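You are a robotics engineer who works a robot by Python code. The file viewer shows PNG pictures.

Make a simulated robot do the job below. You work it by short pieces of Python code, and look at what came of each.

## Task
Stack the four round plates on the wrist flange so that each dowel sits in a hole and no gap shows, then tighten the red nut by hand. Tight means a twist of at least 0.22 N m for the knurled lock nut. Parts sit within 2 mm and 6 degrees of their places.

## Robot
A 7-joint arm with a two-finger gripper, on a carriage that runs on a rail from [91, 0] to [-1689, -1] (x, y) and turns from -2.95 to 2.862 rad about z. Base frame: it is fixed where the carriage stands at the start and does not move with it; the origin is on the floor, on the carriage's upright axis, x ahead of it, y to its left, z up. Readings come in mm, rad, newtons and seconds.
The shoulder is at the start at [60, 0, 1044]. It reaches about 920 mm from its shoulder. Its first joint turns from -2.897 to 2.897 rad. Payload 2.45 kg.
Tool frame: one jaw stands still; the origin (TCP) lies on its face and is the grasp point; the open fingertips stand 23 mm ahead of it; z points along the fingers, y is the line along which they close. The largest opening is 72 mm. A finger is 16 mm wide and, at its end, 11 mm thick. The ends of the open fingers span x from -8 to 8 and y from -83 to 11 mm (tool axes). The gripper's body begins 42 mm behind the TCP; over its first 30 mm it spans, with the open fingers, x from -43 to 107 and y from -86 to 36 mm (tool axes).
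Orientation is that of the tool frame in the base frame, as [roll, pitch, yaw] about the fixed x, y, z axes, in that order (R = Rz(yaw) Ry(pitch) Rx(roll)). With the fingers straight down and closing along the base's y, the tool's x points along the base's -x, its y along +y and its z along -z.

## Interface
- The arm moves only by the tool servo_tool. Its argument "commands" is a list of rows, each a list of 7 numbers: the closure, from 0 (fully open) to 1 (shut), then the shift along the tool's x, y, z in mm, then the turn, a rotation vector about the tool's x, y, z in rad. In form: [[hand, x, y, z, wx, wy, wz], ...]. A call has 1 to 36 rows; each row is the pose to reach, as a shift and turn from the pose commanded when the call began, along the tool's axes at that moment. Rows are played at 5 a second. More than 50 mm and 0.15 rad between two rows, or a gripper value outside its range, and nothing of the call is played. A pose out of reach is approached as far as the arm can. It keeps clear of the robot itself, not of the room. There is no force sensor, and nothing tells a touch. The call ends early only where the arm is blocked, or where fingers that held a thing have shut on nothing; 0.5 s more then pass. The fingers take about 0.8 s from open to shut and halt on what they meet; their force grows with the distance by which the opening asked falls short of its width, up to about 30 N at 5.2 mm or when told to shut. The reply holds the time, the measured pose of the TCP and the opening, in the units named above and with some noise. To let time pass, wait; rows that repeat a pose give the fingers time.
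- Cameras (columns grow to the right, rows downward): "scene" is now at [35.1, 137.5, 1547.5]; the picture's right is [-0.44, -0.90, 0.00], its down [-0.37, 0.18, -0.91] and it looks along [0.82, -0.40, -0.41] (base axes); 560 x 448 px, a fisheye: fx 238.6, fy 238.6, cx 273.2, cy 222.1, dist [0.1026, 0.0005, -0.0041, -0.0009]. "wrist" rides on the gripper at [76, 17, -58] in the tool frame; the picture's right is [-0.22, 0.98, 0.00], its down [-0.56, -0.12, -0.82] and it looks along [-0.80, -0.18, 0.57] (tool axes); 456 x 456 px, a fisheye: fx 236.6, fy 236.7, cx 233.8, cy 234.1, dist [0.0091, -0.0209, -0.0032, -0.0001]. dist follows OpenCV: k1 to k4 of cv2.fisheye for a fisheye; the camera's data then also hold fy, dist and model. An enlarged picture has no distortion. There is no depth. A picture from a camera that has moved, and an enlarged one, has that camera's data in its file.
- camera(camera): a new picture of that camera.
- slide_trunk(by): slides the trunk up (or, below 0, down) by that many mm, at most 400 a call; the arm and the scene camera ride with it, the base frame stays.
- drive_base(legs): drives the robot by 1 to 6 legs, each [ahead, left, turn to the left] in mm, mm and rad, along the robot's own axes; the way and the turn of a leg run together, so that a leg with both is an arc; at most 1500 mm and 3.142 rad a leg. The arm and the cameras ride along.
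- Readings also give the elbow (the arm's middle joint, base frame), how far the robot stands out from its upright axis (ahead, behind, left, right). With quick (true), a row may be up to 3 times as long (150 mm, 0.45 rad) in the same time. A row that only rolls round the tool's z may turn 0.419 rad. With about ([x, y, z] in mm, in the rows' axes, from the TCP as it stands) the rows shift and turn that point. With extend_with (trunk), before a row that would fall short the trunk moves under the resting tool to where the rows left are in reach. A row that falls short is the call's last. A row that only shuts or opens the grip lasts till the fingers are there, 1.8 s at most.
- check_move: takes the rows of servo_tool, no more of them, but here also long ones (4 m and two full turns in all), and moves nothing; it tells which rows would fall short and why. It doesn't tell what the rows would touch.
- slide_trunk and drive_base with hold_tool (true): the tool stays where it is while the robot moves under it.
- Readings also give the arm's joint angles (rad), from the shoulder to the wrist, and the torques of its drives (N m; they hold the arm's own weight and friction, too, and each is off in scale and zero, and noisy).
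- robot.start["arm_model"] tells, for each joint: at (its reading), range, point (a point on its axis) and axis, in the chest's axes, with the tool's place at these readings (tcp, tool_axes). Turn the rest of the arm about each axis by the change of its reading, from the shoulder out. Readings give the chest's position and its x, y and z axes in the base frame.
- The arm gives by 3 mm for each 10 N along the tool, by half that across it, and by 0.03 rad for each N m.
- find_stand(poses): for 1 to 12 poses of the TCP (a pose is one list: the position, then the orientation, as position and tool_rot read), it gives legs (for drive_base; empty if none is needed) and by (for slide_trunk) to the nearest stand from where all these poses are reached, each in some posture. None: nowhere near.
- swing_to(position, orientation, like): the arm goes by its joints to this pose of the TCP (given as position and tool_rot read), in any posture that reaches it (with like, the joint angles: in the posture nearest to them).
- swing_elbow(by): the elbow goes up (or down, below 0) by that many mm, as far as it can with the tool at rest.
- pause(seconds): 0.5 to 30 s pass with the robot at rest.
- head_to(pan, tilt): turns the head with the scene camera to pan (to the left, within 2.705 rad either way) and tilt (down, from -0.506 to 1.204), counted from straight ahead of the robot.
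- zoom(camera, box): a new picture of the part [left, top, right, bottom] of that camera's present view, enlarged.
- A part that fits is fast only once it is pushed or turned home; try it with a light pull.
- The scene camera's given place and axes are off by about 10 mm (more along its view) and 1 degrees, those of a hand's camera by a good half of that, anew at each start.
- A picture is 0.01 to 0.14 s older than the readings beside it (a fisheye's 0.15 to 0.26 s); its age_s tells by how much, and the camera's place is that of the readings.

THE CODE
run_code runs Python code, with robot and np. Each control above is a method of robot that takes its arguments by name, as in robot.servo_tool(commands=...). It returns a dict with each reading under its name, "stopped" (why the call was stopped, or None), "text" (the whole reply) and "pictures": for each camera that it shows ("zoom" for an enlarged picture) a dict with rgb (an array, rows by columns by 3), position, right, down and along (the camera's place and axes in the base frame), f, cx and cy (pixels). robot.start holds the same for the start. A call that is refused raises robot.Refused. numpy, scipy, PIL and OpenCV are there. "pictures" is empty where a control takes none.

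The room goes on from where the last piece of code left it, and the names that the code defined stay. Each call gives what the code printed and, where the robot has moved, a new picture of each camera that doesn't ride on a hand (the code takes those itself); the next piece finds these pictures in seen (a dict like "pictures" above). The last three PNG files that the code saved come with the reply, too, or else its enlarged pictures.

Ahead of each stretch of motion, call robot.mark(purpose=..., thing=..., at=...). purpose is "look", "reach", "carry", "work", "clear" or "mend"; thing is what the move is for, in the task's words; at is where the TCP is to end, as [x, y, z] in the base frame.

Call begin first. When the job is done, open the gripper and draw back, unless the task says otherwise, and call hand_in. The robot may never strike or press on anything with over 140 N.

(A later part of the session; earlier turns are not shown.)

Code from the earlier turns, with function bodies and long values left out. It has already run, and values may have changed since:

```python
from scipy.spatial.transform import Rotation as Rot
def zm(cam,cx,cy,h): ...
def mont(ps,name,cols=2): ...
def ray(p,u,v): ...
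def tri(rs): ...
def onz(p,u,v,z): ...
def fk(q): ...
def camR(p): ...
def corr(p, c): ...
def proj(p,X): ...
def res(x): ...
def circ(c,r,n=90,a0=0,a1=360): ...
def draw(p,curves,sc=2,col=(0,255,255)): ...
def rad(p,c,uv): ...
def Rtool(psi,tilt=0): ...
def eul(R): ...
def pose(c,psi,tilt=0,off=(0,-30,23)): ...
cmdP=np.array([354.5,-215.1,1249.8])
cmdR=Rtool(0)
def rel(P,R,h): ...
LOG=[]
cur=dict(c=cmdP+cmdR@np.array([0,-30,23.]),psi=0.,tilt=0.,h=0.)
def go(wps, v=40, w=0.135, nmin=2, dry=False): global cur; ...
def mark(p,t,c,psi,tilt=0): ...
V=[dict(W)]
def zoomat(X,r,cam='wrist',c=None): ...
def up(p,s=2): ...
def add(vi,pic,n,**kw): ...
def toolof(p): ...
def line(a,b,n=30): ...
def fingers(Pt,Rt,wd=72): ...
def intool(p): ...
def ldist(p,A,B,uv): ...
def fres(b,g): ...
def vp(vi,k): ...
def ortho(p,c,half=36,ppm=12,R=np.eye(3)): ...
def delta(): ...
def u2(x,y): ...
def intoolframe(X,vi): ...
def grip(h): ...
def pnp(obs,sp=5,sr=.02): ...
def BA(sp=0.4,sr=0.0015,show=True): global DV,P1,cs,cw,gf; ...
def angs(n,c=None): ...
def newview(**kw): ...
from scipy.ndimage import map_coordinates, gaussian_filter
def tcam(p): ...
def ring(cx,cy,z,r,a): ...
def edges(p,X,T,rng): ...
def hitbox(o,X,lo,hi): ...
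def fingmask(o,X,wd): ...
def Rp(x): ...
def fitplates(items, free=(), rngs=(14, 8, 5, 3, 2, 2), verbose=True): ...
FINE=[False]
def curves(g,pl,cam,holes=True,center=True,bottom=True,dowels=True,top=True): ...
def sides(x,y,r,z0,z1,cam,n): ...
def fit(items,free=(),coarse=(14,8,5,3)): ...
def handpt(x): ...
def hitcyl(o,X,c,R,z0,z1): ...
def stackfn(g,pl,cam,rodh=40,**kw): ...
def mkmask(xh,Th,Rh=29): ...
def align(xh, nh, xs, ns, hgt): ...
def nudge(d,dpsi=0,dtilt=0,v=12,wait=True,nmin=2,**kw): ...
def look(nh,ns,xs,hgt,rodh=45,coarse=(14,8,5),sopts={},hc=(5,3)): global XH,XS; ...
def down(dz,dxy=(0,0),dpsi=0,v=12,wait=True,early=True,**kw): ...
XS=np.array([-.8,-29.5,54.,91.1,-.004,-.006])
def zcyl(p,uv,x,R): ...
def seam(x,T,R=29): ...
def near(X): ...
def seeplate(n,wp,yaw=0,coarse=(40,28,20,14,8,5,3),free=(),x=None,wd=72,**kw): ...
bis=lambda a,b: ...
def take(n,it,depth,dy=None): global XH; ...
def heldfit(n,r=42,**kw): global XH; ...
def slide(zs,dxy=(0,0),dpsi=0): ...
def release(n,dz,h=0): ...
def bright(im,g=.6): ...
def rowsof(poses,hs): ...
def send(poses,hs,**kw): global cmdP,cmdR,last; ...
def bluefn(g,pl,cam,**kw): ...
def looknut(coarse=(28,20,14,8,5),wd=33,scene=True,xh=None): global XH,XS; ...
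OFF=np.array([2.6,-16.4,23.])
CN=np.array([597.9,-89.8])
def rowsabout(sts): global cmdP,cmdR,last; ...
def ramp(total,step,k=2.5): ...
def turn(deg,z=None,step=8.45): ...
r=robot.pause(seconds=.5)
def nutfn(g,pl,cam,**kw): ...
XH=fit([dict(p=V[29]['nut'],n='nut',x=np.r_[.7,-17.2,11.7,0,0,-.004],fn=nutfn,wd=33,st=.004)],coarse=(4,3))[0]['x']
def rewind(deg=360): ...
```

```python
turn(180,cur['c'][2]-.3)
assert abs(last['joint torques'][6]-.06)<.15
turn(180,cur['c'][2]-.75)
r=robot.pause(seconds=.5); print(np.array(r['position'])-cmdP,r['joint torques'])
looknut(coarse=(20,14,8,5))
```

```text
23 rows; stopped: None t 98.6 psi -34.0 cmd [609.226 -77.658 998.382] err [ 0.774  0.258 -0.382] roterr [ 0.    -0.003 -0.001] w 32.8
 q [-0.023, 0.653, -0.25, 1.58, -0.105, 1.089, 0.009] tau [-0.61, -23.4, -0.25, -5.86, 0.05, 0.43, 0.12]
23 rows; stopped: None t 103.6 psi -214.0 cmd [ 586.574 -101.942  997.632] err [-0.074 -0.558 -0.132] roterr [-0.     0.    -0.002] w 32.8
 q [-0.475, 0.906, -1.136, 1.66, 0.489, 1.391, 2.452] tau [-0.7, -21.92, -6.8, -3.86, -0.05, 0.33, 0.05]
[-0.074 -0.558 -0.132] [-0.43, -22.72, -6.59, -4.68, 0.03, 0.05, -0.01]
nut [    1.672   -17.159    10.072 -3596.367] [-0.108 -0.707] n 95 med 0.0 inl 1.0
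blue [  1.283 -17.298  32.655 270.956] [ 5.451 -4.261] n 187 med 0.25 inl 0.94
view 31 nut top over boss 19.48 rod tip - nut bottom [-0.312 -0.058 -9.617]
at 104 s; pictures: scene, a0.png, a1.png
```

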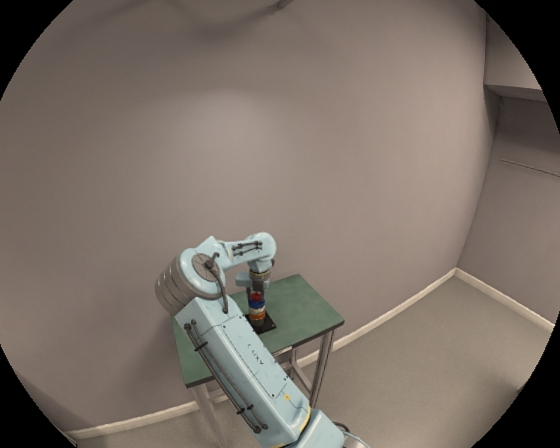

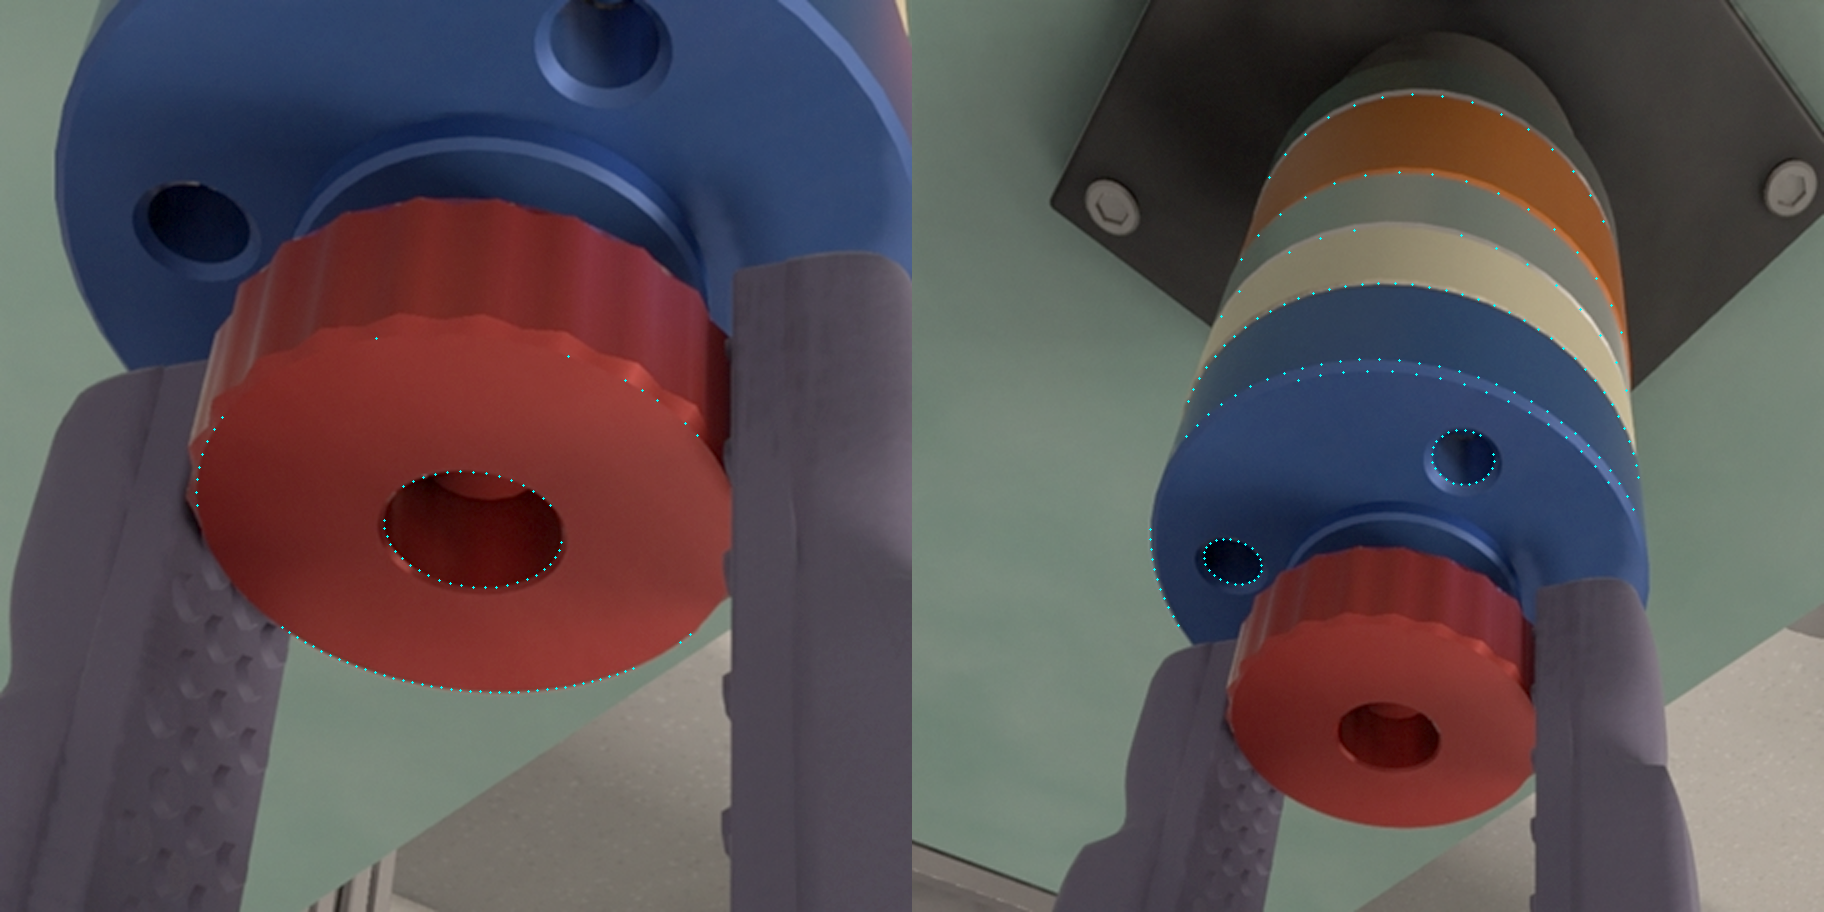

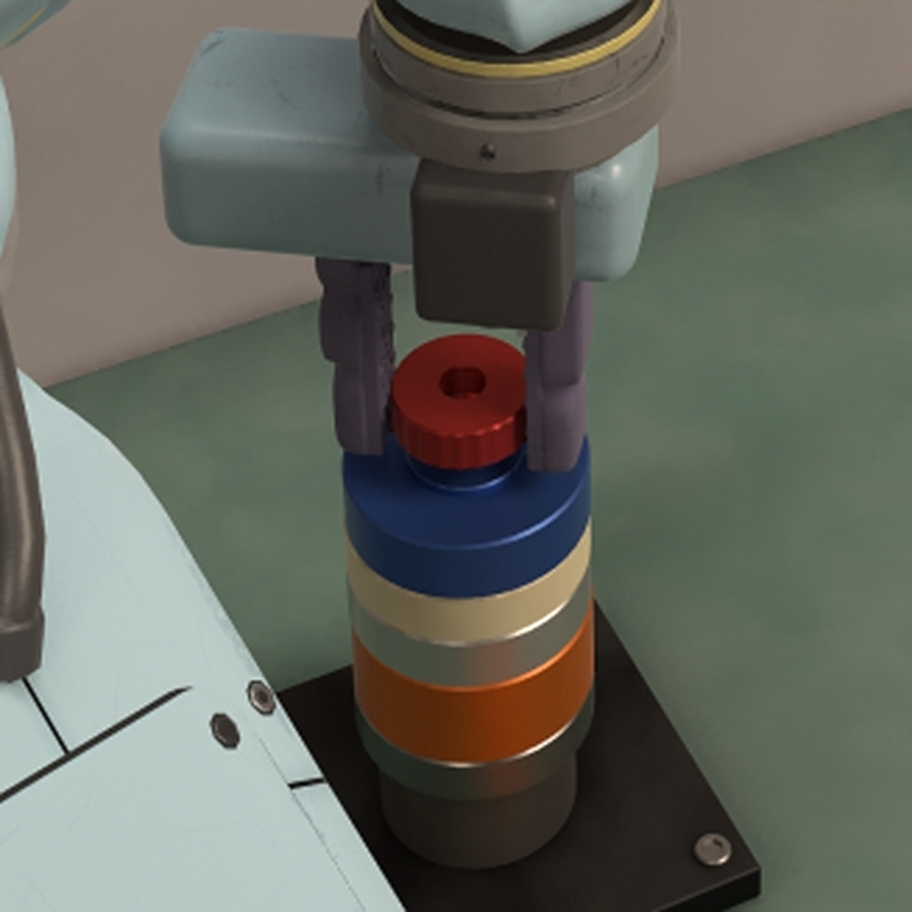

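```python
rewind(); assert 31<last['width']<35
turn(180,cur['c'][2]-.75)
assert abs(last['joint torques'][6]-.06)<.15
turn(180,cur['c'][2]-.75)
r=robot.pause(seconds=.5); print(np.array(r['position'])-cmdP,r['joint torques'])
looknut(coarse=(20,14,8,5))
```

```text
25 rows; stopped: None t 109.9 cmd [ 586.406 -102.191  997.632] err [-1.406  0.991  0.368] roterr [-0.001  0.007  0.   ] w 32.8
 q [0.548, 0.661, 0.541, 1.66, -0.703, 1.098, -2.7] tau [1.1, -21.85, 3.65, -6.3, -0.19, 0.14, 0.01]
23 rows; stopped: None t 114.9 psi -34.0 cmd [609.226 -77.658 996.882] err [ 1.874 -0.442  0.018] roterr [-0.001 -0.006 -0.   ] w 32.4
 q [-0.024, 0.654, -0.255, 1.585, -0.096, 1.077, 0.005] tau [0.22, -23.32, -1.23, -4.65, -0.19, 0.92, 0.17]
23 rows; stopped: None t 119.8 psi -214.0 cmd [ 586.574 -101.942  996.132] err [-0.774  0.942  0.668] roterr [-0.002  0.004 -0.001] w 32.4
 q [-0.478, 0.913, -1.141, 1.66, 0.492, 1.396, 2.445] tau [-1.39, -22.87, -6.58, -5.29, 0.4, 0.03, 0.07]
[-0.774  0.942  0.668] [-0.4, -22.98, -6.5, -5.44, 0.25, -0.15, -0.01]
nut [    2.141   -17.2      10.437 29886.593] [ 3.389 -0.848] n 99 med 0.25 inl 0.99
blue [  1.884 -17.31   31.338 270.652] [ 7.879 -3.507] n 182 med 0.23 inl 0.95
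view 32 nut top over boss 17.8 rod tip - nut bottom [ -0.189   0.068 -11.299]
at 120 s; pictures: scene, a0.png, a1.png
```

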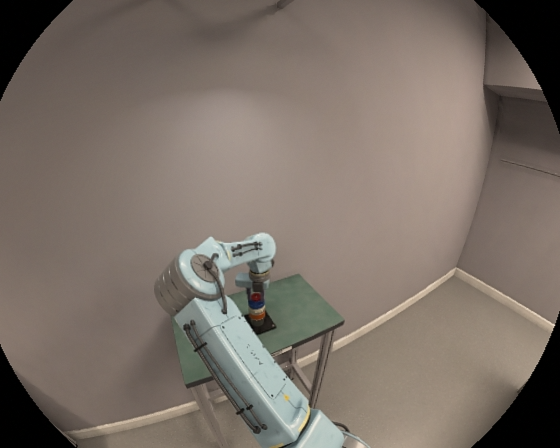

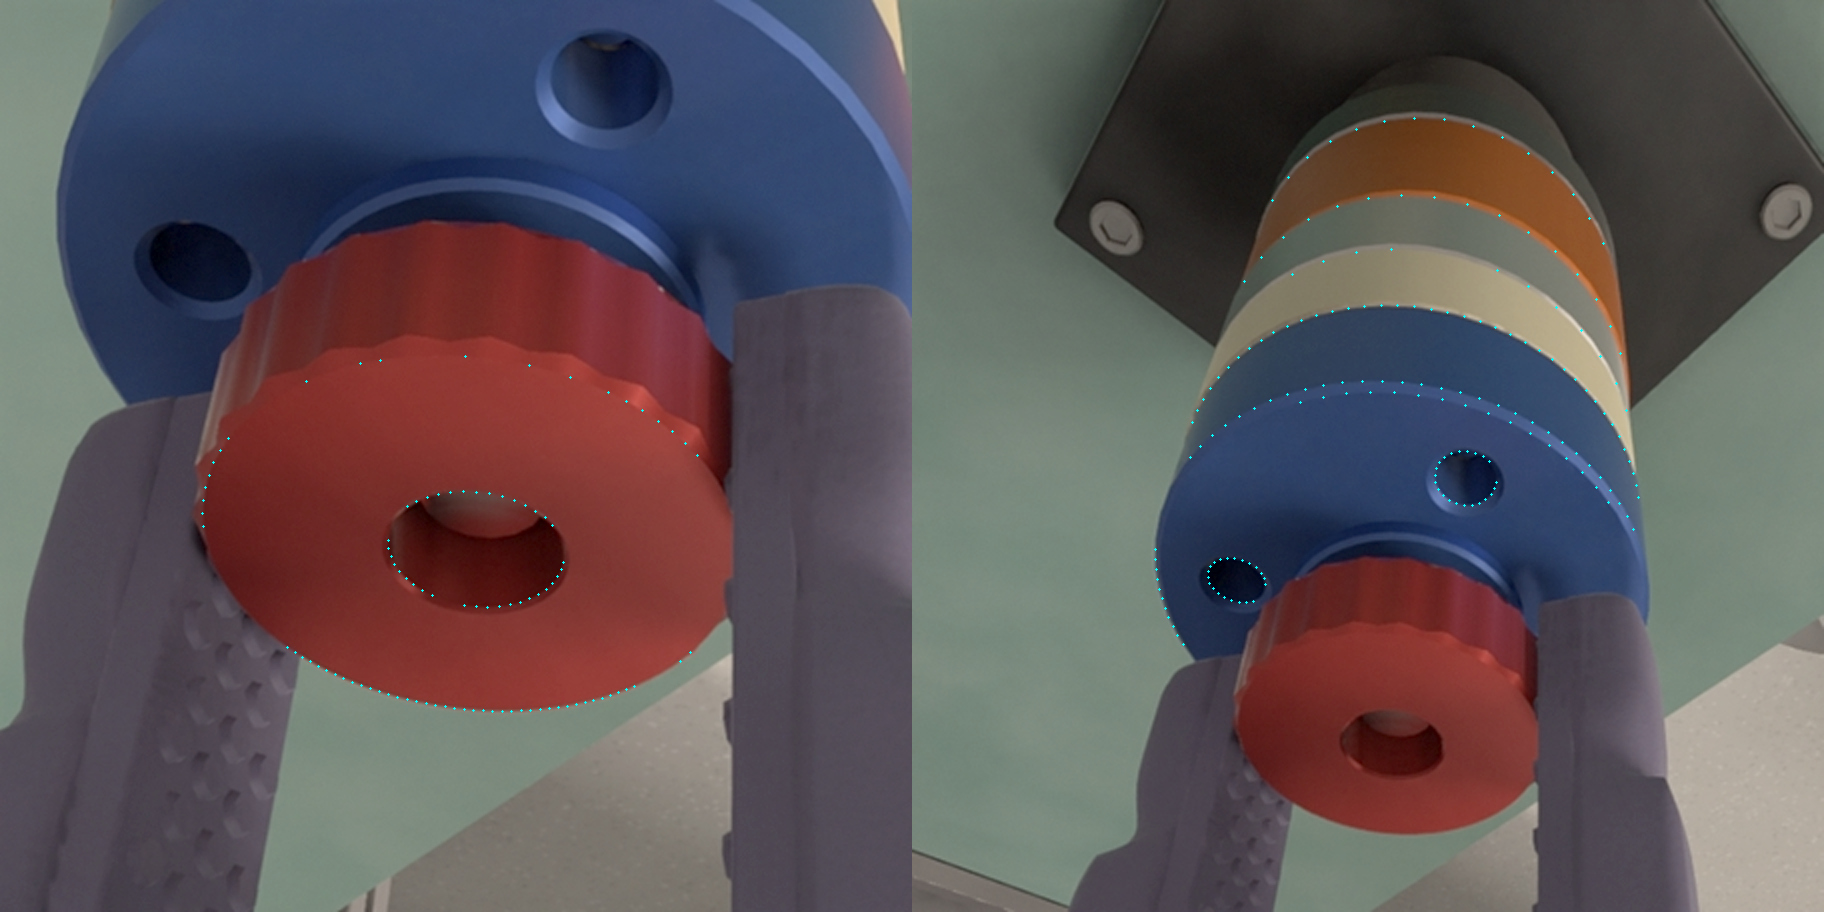

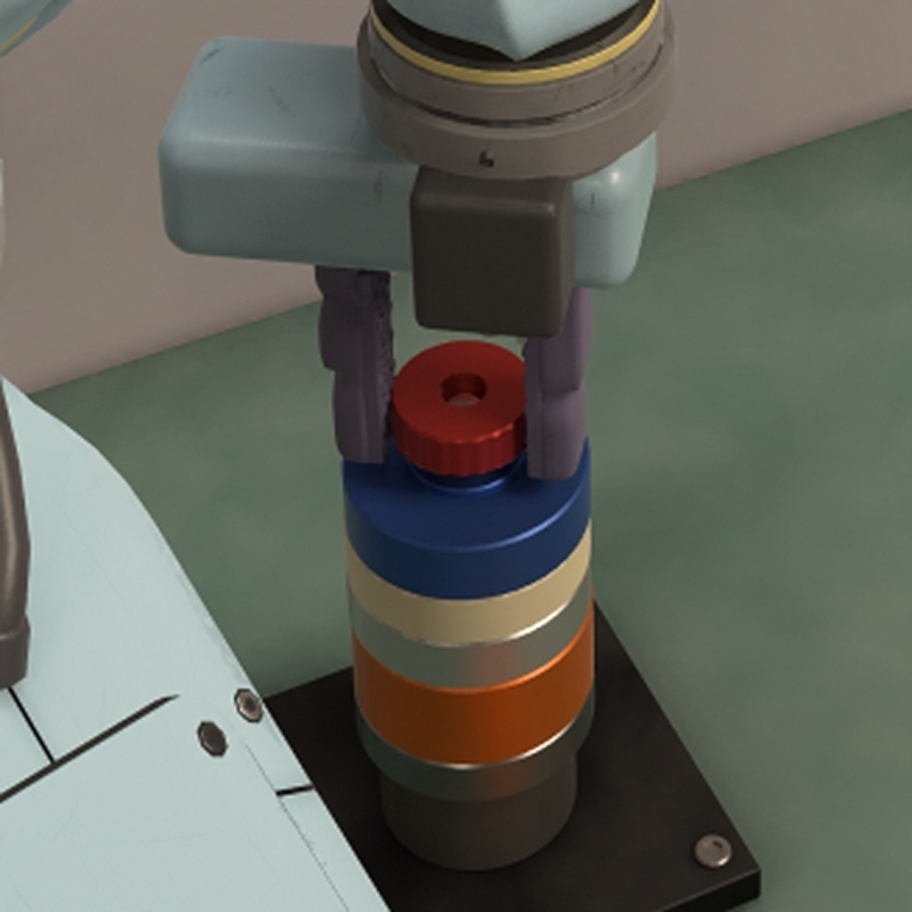

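```python
OFF=np.array([1.8,-16.4,23.]); cur['c']=np.r_[CN,cur['c'][2]]
rewind(); assert 31<last['width']<35
vi=newview(nut=(handpt([1,-17.3,15]),26)); NG=V[vi]['nut']; PSG=cur['psi']
def yawerr(r): return Rot.from_matrix(Rot.from_euler('xyz',r['tool_rot']).as_matrix()@cmdR.T).as_rotvec()[2]
for k in range(6):
    turn(60,cur['c'][2]-.25)
    if abs(last['joint torques'][6]-.06)>.17 or abs(yawerr(last))>.009: break
r=robot.pause(seconds=.5); print(np.array(r['position'])-cmdP,r['joint torques'],yawerr(r))
looknut(coarse=(20,14,8,5),xh=[1.2,-17.3,10,0,0,-.003])
```

```text
25 rows; stopped: None t 126.3 cmd [ 587.069 -102.638  996.132] err [-0.269 -0.262 -1.232] roterr [-0.001 -0.004 -0.003] w 32.9
 q [0.548, 0.667, 0.539, 1.66, -0.7, 1.084, -2.695] tau [0.17, -22.18, 4.33, -6.39, -0.02, 0.08, 0.03]
8 rows; stopped: None t 128.3 psi 86.0 cmd [581.666 -86.86  995.882] err [-0.066  1.06   0.618] roterr [-0.003 -0.    -0.002] w 32.3
 q [0.372, 0.609, 0.304, 1.691, -0.503, 1.021, -1.745] tau [0.35, -23.15, 2.77, -5.4, 0.02, 0.3, 0.13]
8 rows; stopped: None t 130.3 psi 26.0 cmd [592.329 -74.271 995.632] err [ 0.671 -0.429 -0.032] roterr [-0.002  0.001 -0.002] w 32.3
 q [0.169, 0.611, 0.047, 1.655, -0.312, 1.026, -0.834] tau [-1.1, -24.71, 1.62, -7.14, 0.09, 0.32, 0.08]
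8 rows; stopped: None t 132.2 psi -34.0 cmd [608.563 -77.21  995.382] err [-1.263  0.31   0.418] roterr [-0.001  0.003 -0.002] w 32.3
 q [-0.024, 0.658, -0.251, 1.585, -0.101, 1.084, 0.01] tau [0.44, -22.94, -1.51, -6.55, -0.22, 0.07, 0.06]
8 rows; stopped: None t 134.5 psi -94.0 cmd [614.134 -92.74  995.132] err [ 0.366 -0.36  -0.132] roterr [ 0.003  0.    -0.001] w 32.3
 q [-0.168, 0.721, -0.532, 1.552, 0.099, 1.157, 0.836] tau [-0.46, -25.23, -2.62, -7.79, -0.06, 0.26, -0.01]
8 rows; stopped: None t 136.6 psi -154.0 cmd [ 603.471 -105.329  994.882] err [0.829 0.629 0.318] roterr [ 0.005 -0.002  0.001] w 32.3
 q [-0.312, 0.792, -0.827, 1.59, 0.311, 1.239, 1.642] tau [-0.22, -23.78, -5.25, -6.75, 0.11, 0.2, 0.13]
8 rows; stopped: None t 138.6 psi -214.0 cmd [ 587.237 -102.39   994.632] err [-0.137 -0.11  -0.932] roterr [ 0.    -0.004  0.005] w 32.3
 q [-0.471, 0.911, -1.133, 1.66, 0.499, 1.381, 2.443] tau [-0.18, -23.43, -8.18, -6.11, 0.11, -0.09, 0.24]
[-0.137 -0.11  -0.932] [-0.08, -23.4, -8.23, -5.81, 0.2, -0.16, 0.18] 0.003418418292617497
nut [  0.37  -17.186   9.864   2.155] [-2.284 -8.242] n 97 med 0.25 inl 0.99
blue [ -0.031 -17.228  29.329 270.506] [ 2.744 -8.757] n 178 med 0.24 inl 0.93
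view 34 nut top over boss 16.37 rod tip - nut bottom [ -0.128  -0.039 -12.734]
at 139 s; pictures: scene, a0.png, a1.png
```

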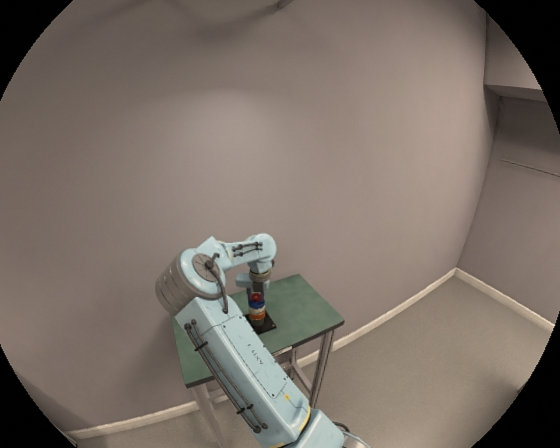

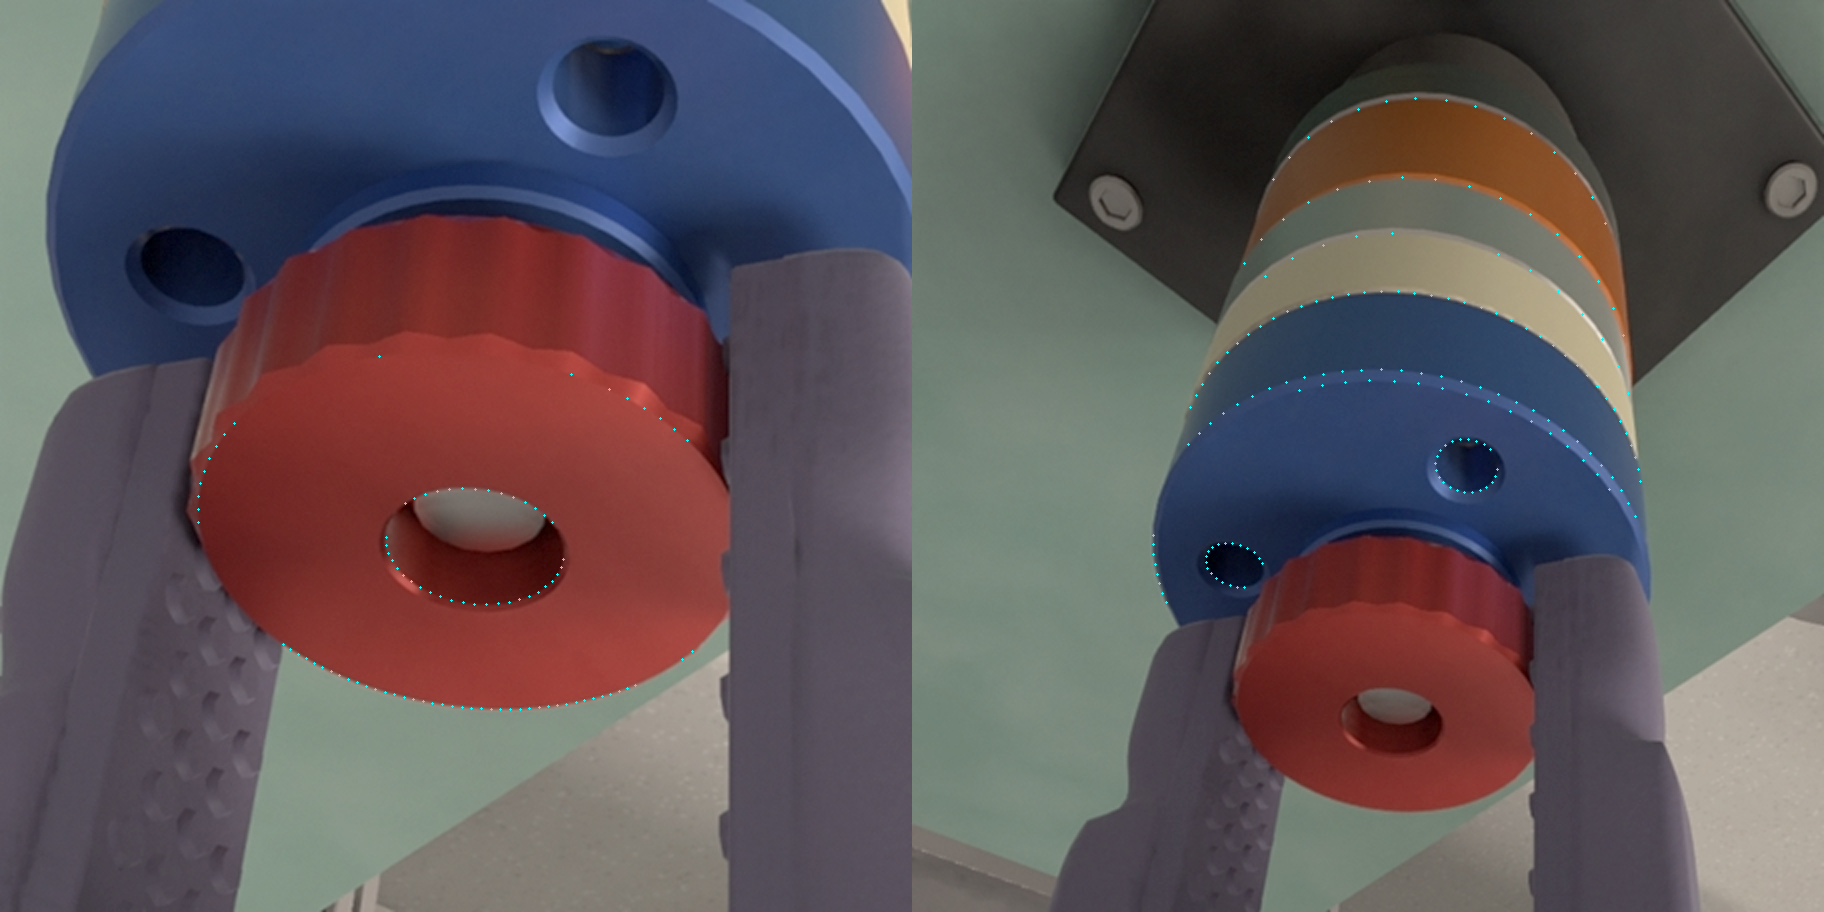

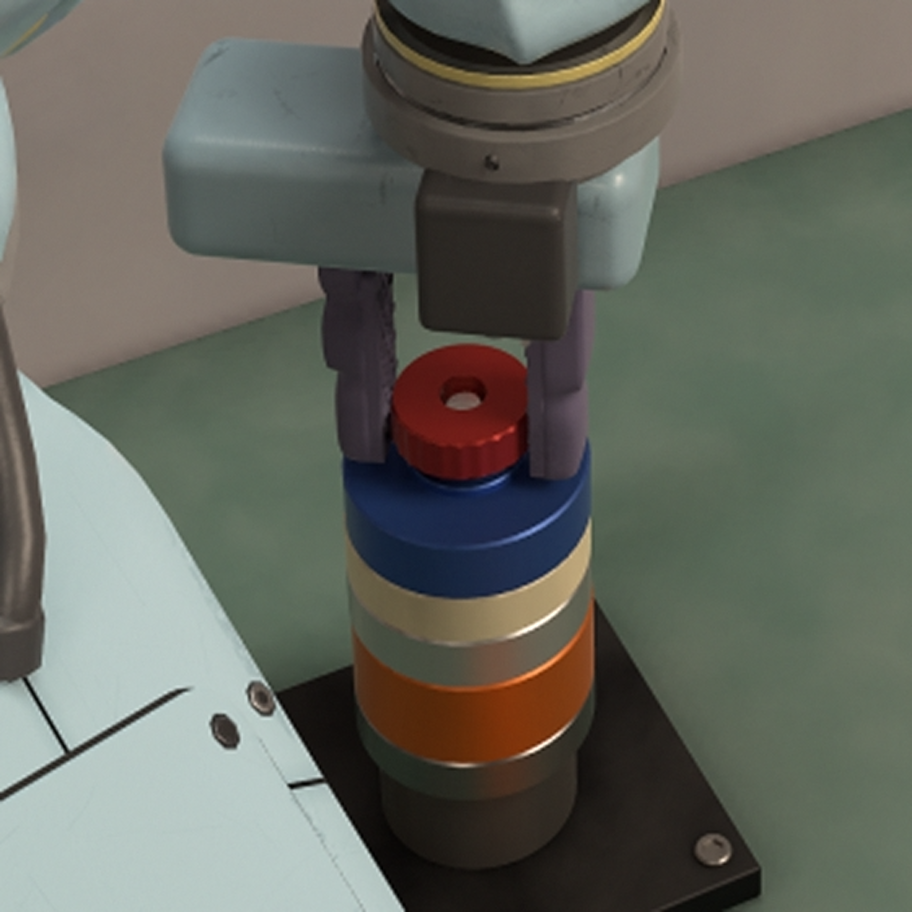

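```python
print([l for l in last['text'].split('\n') if 'allow' in l])
def flute(p,x):
    # phase of the 24 flutes in the tool frame, from the upper crest line
    tp=tcam(p); a=np.radians(np.arange(110,205,.25)); zs=np.arange(-11.5,-8.,.05); im=p['rgb'].astype(float); red=im[...,0]/(im.sum(2)+1)
    Z=np.array([map_coordinates(red,proj(tp,ring(0,0,z,17,a)@Rp(np.r_[x[:3],0,x[4:]]).T+x[:3])[:,::-1].T,order=1) for z in zs])
    s=(Z>.45).sum(0).astype(float); s-=np.polyval(np.polyfit(a,s,3),a); c=(s*np.exp(24j*a)).mean(); return round(np.degrees(np.angle(c))/24,2),round(abs(c),2)
xg=fit([dict(p=NG,n='nut',x=np.r_[.5,-17.4,9.9,0,0,-.004],fn=nutfn,wd=33,st=.004)],coarse=(8,5,3))[0]['x']
print('flute phase at grip',flute(NG,xg),'now',flute(V[-1]['nut'],XH))
turn(18)
r=robot.pause(seconds=.5); print(np.array(r['position'])-cmdP,r['joint torques'],yawerr(r))
looknut(coarse=(20,14,8,5)); print(flute(V[-1]['nut'],XH))
```

```text
["joints allow a turn about the tool's z of: [1.745, -6.283]"]
nut [    0.657   -17.508     9.542 11882.874] [-2.272 -4.068] n 112 med 0.19 inl 1.0
flute phase at grip (np.float64(-6.43), np.float64(1.86)) now (np.float64(-6.97), np.float64(1.86))
3 rows; stopped: None t 140.1 psi -232.0 cmd [583.868 -98.478 994.632] err [-0.168  1.178 -0.932] roterr [-0.003 -0.006  0.011] w 32.3
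 q [-0.515, 0.96, -1.22, 1.679, 0.546, 1.443, 2.684] tau [-0.17, -23.55, -7.99, -5.14, 0.18, 0.48, 0.36]
[-0.168  1.178 -0.932] [-0.45, -23.3, -8.19, -4.79, -0.22, 0.55, 0.3] 0.008578958482947305
nut [  0.511 -17.195   9.827  -0.023] [-2.514 -6.355] n 100 med 0.25 inl 1.0
blue [  0.027 -17.265  29.377 288.307] [  0.839 -11.799] n 169 med 0.25 inl 0.9
view 35 nut top over boss 16.45 rod tip - nut bottom [ -0.196  -0.099 -12.649]
(np.float64(-6.65), np.float64(1.71))
at 141 s; pictures: scene, a0.png, a1.png
```

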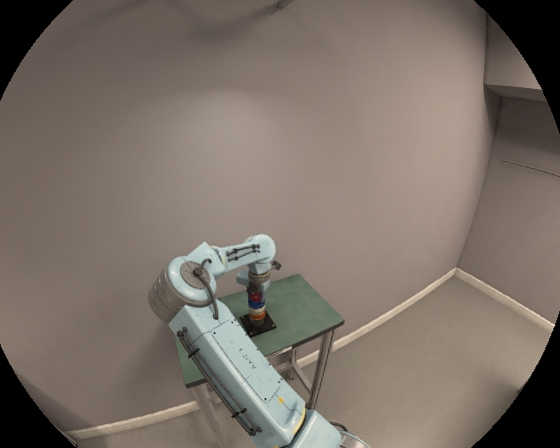

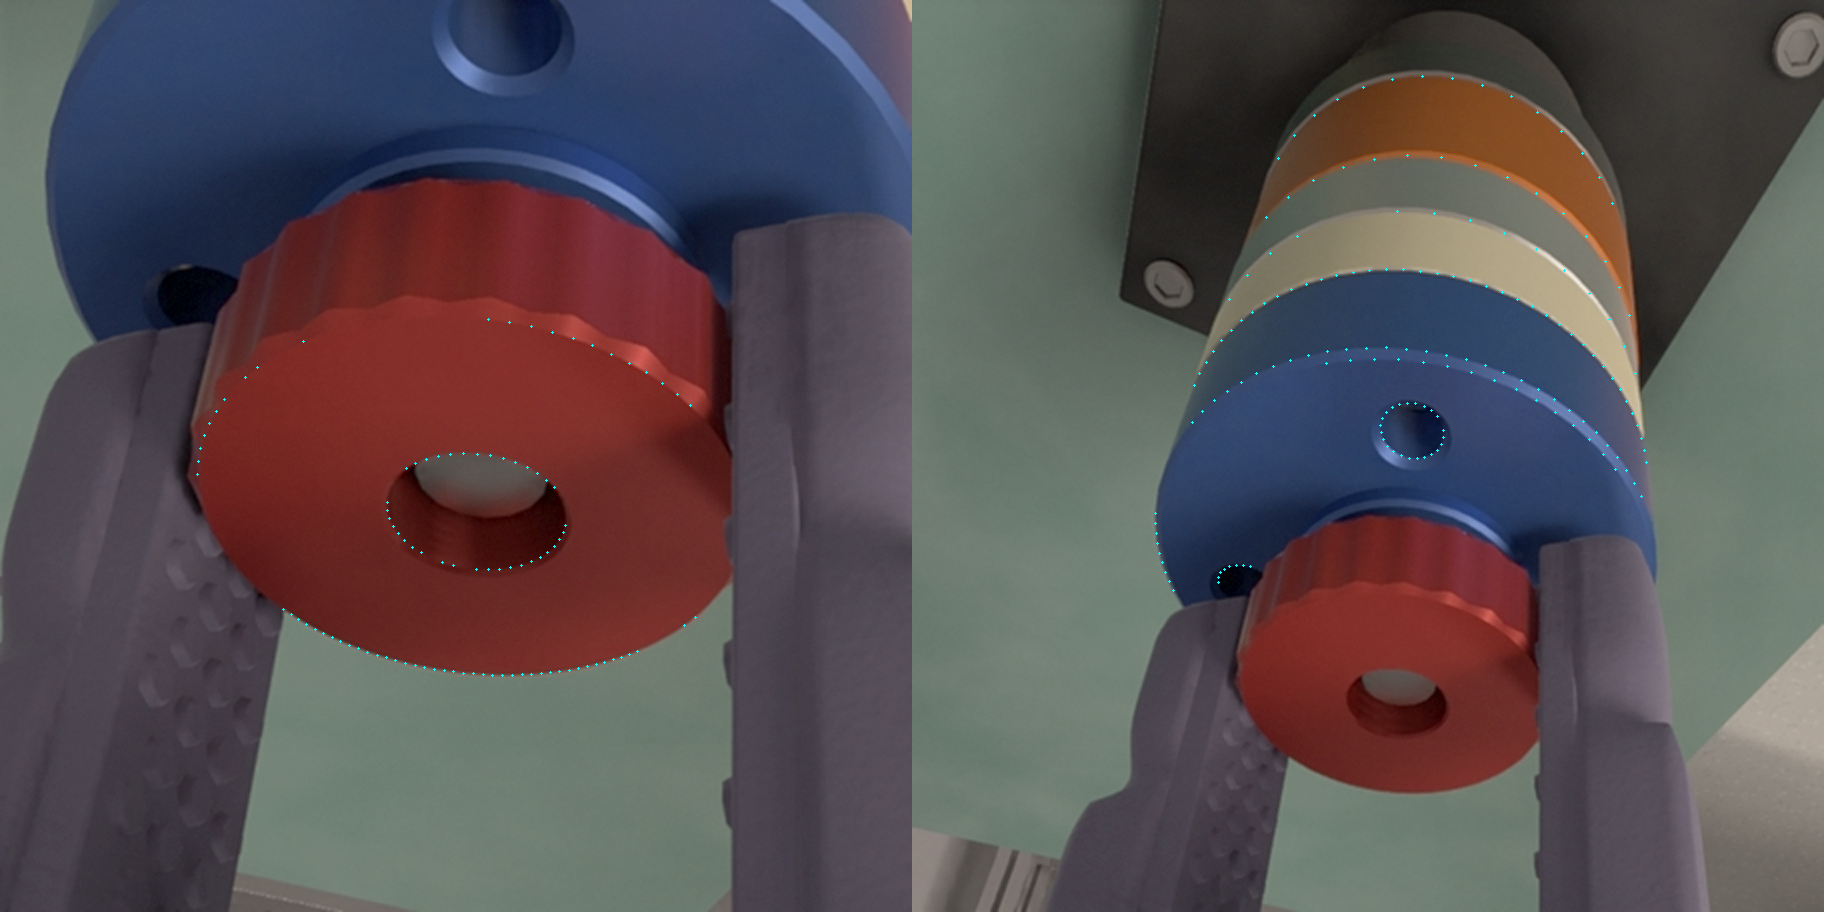

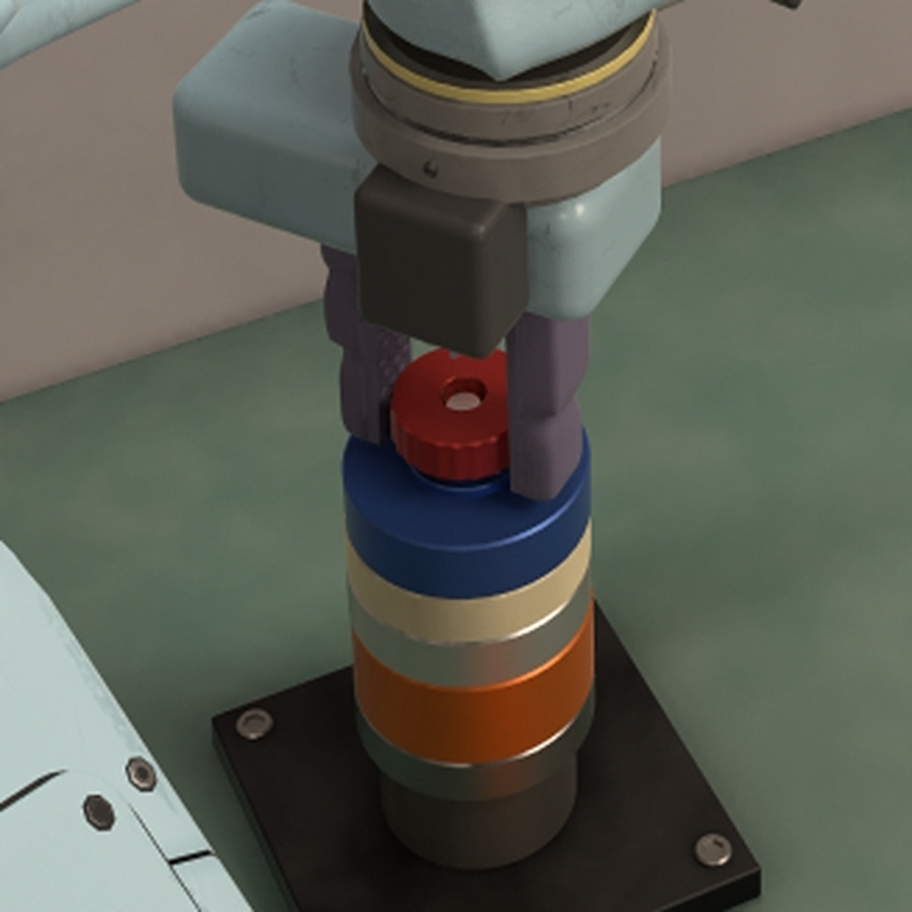

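```python
print([l for l in last['text'].split('\n') if 'allow' in l], last['elbow'])
turn(20)
r=robot.pause(seconds=.5); print(np.array(r['position'])-cmdP,r['joint torques'],yawerr(r),r['elbow'])
looknut(coarse=(20,14,8,5)); print(flute(V[-1]['nut'],XH))
```

```text
["joints allow a turn about the tool's z of: [1.396, -6.283]"] [372.7, 134.3, 1264.7]
4 rows; stopped: None t 141.8 psi -252.0 cmd [581.746 -93.156 994.632] err [0.354 0.856 0.068] roterr [ 0.004 -0.002  0.001] w 32.1
 q [-0.572, 1.101, -1.414, 1.688, 0.621, 1.651, 2.868] tau [0.79, -22.68, -9.51, -2.52, -0.32, -0.18, 0.2]
[0.454 0.956 0.068] [1.11, -22.45, -9.16, -2.39, -0.26, -0.33, 0.12] 0.0006316712925168092 [385.2, 166.3, 1221.0]
nut [    1.322   -17.043    10.74  44644.456] [-4.197  1.253] n 108 med 0.25 inl 0.99
blue [  1.156 -16.992  30.067 308.932] [-3.995 -5.181] n 162 med 0.25 inl 0.85
view 36 nut top over boss 16.23 rod tip - nut bottom [ -0.108  -0.081 -12.873]
(np.float64(-3.68), np.float64(1.85))
at 142 s; pictures: scene, a0.png, a1.png
```

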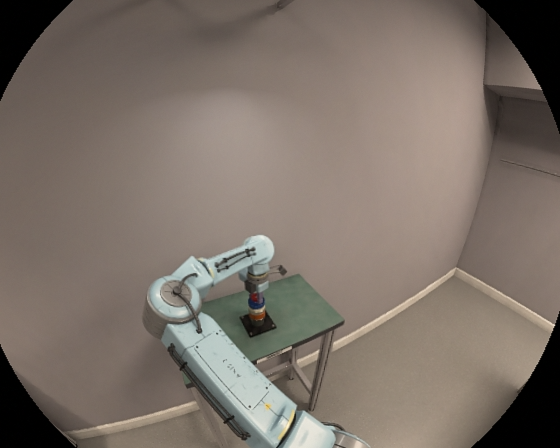

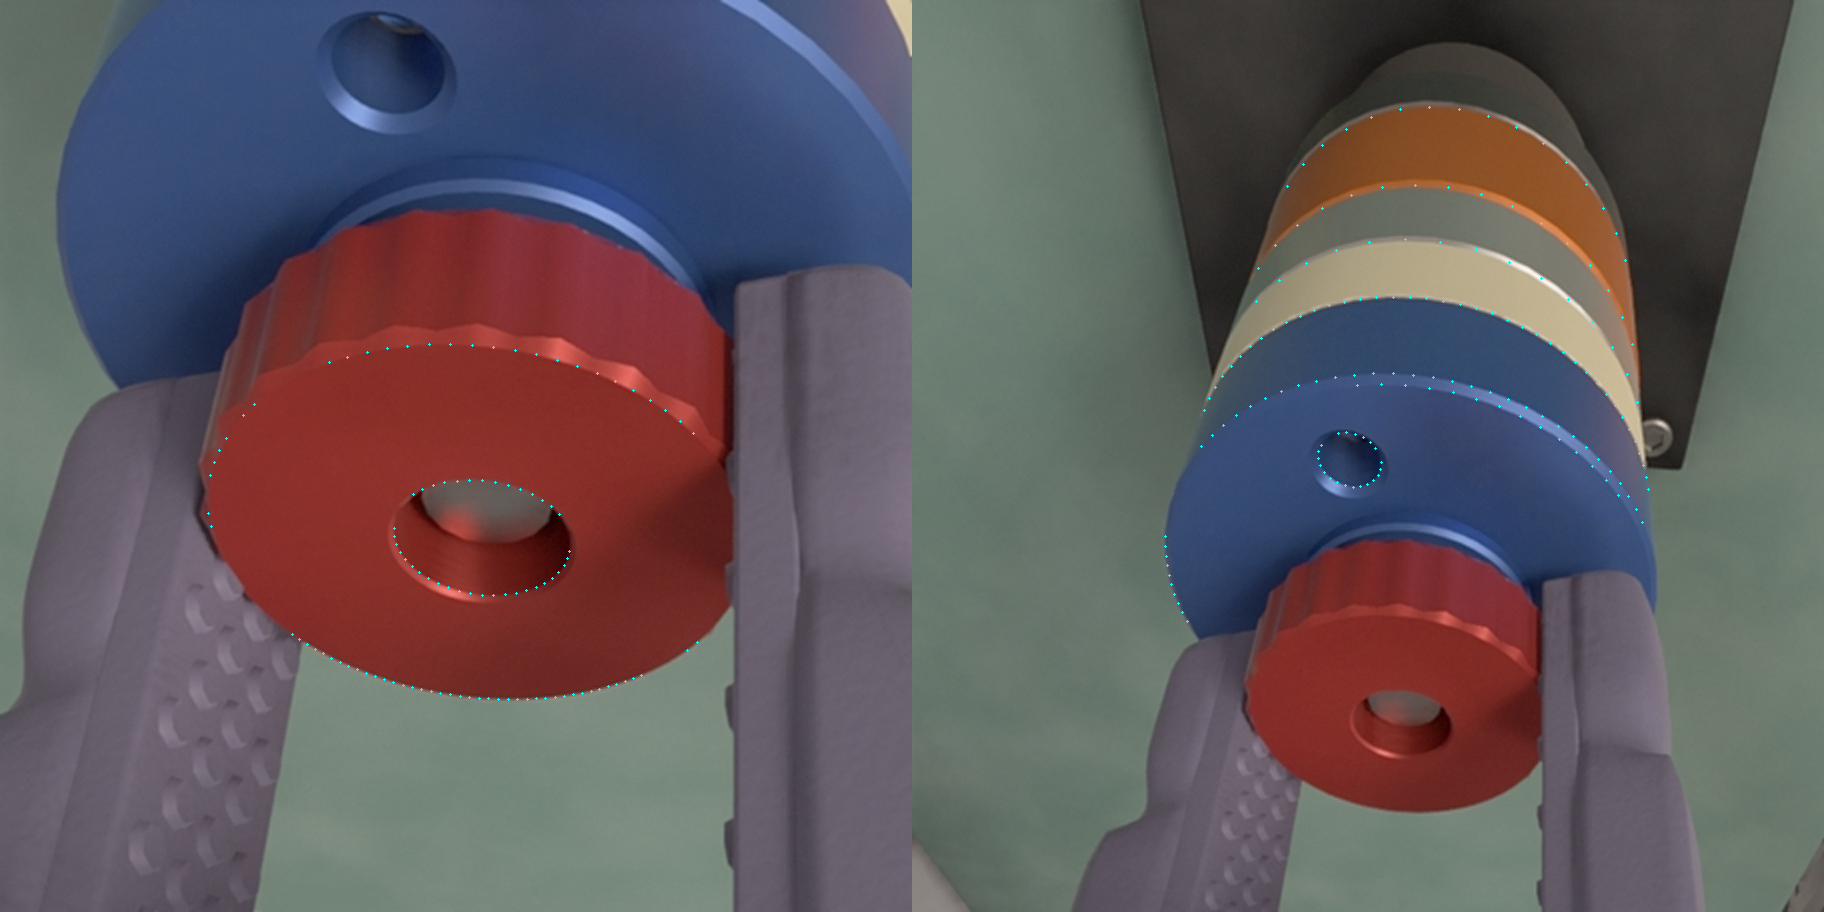

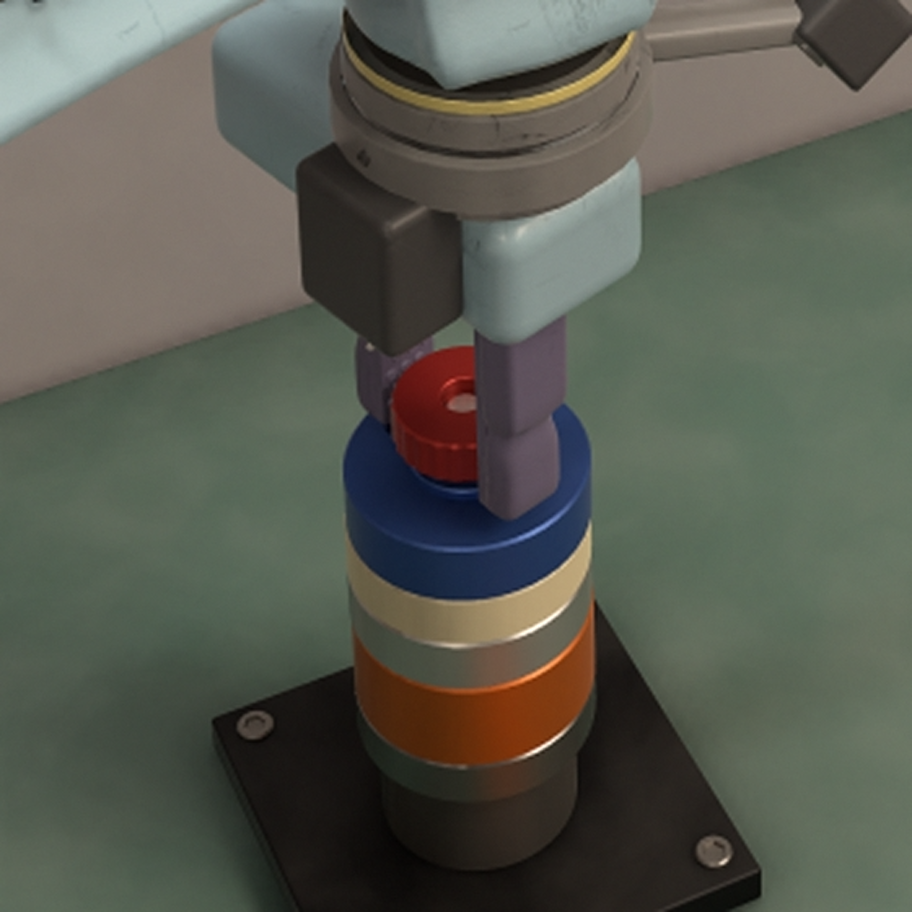

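```python
turn(5,step=1.1)
TT=[last['joint torques']]; YY=[yawerr(last)]
for _ in range(2):
    r=robot.pause(seconds=.5); TT.append(r['joint torques']); YY.append(yawerr(r))
print(np.array(TT),np.array(YY)*1000,np.array(r['position'])-cmdP)
looknut(coarse=(20,14,8,5)); print(flute(V[-1]['nut'],XH))
print('idle tau7',np.mean([L['tau'][6] for L in LOG[:32]]),np.std([L['tau'][6] for L in LOG[:32]]))
```

```text
6 rows; stopped: None t 143.7 psi -257.0 cmd [581.515 -91.735 994.632] err [-0.515  1.535  0.068] roterr [ 0.001 -0.003  0.016] w 32.1
 q [-0.59, 1.246, -1.58, 1.691, 0.654, 1.868, 2.779] tau [1.88, -22.68, -10.74, -1.65, -0.24, -0.43, 0.54]
[[  1.88 -22.68 -10.74  -1.65  -0.24  -0.43   0.54]
 [  1.65 -22.95 -10.68  -1.38  -0.12  -0.64   0.33]
 [  1.7  -23.35 -10.51  -1.19   0.05  -0.8    0.21]] [15.904 11.902  9.902] [-0.515  1.635  0.068]
nut [  1.932 -17.001  11.      1.188] [-0.237 -5.85 ] n 109 med 0.25 inl 0.98
blue [  1.919 -16.901  30.108 313.301] [-2.012 -9.627] n 164 med 0.25 inl 0.88
view 37 nut top over boss 16.01 rod tip - nut bottom [  0.232   0.065 -13.091]
(np.float64(0.24), np.float64(1.8))
idle tau7 0.063125 0.0381966539764938
at 145 s; pictures: scene, a0.png, a1.png
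```

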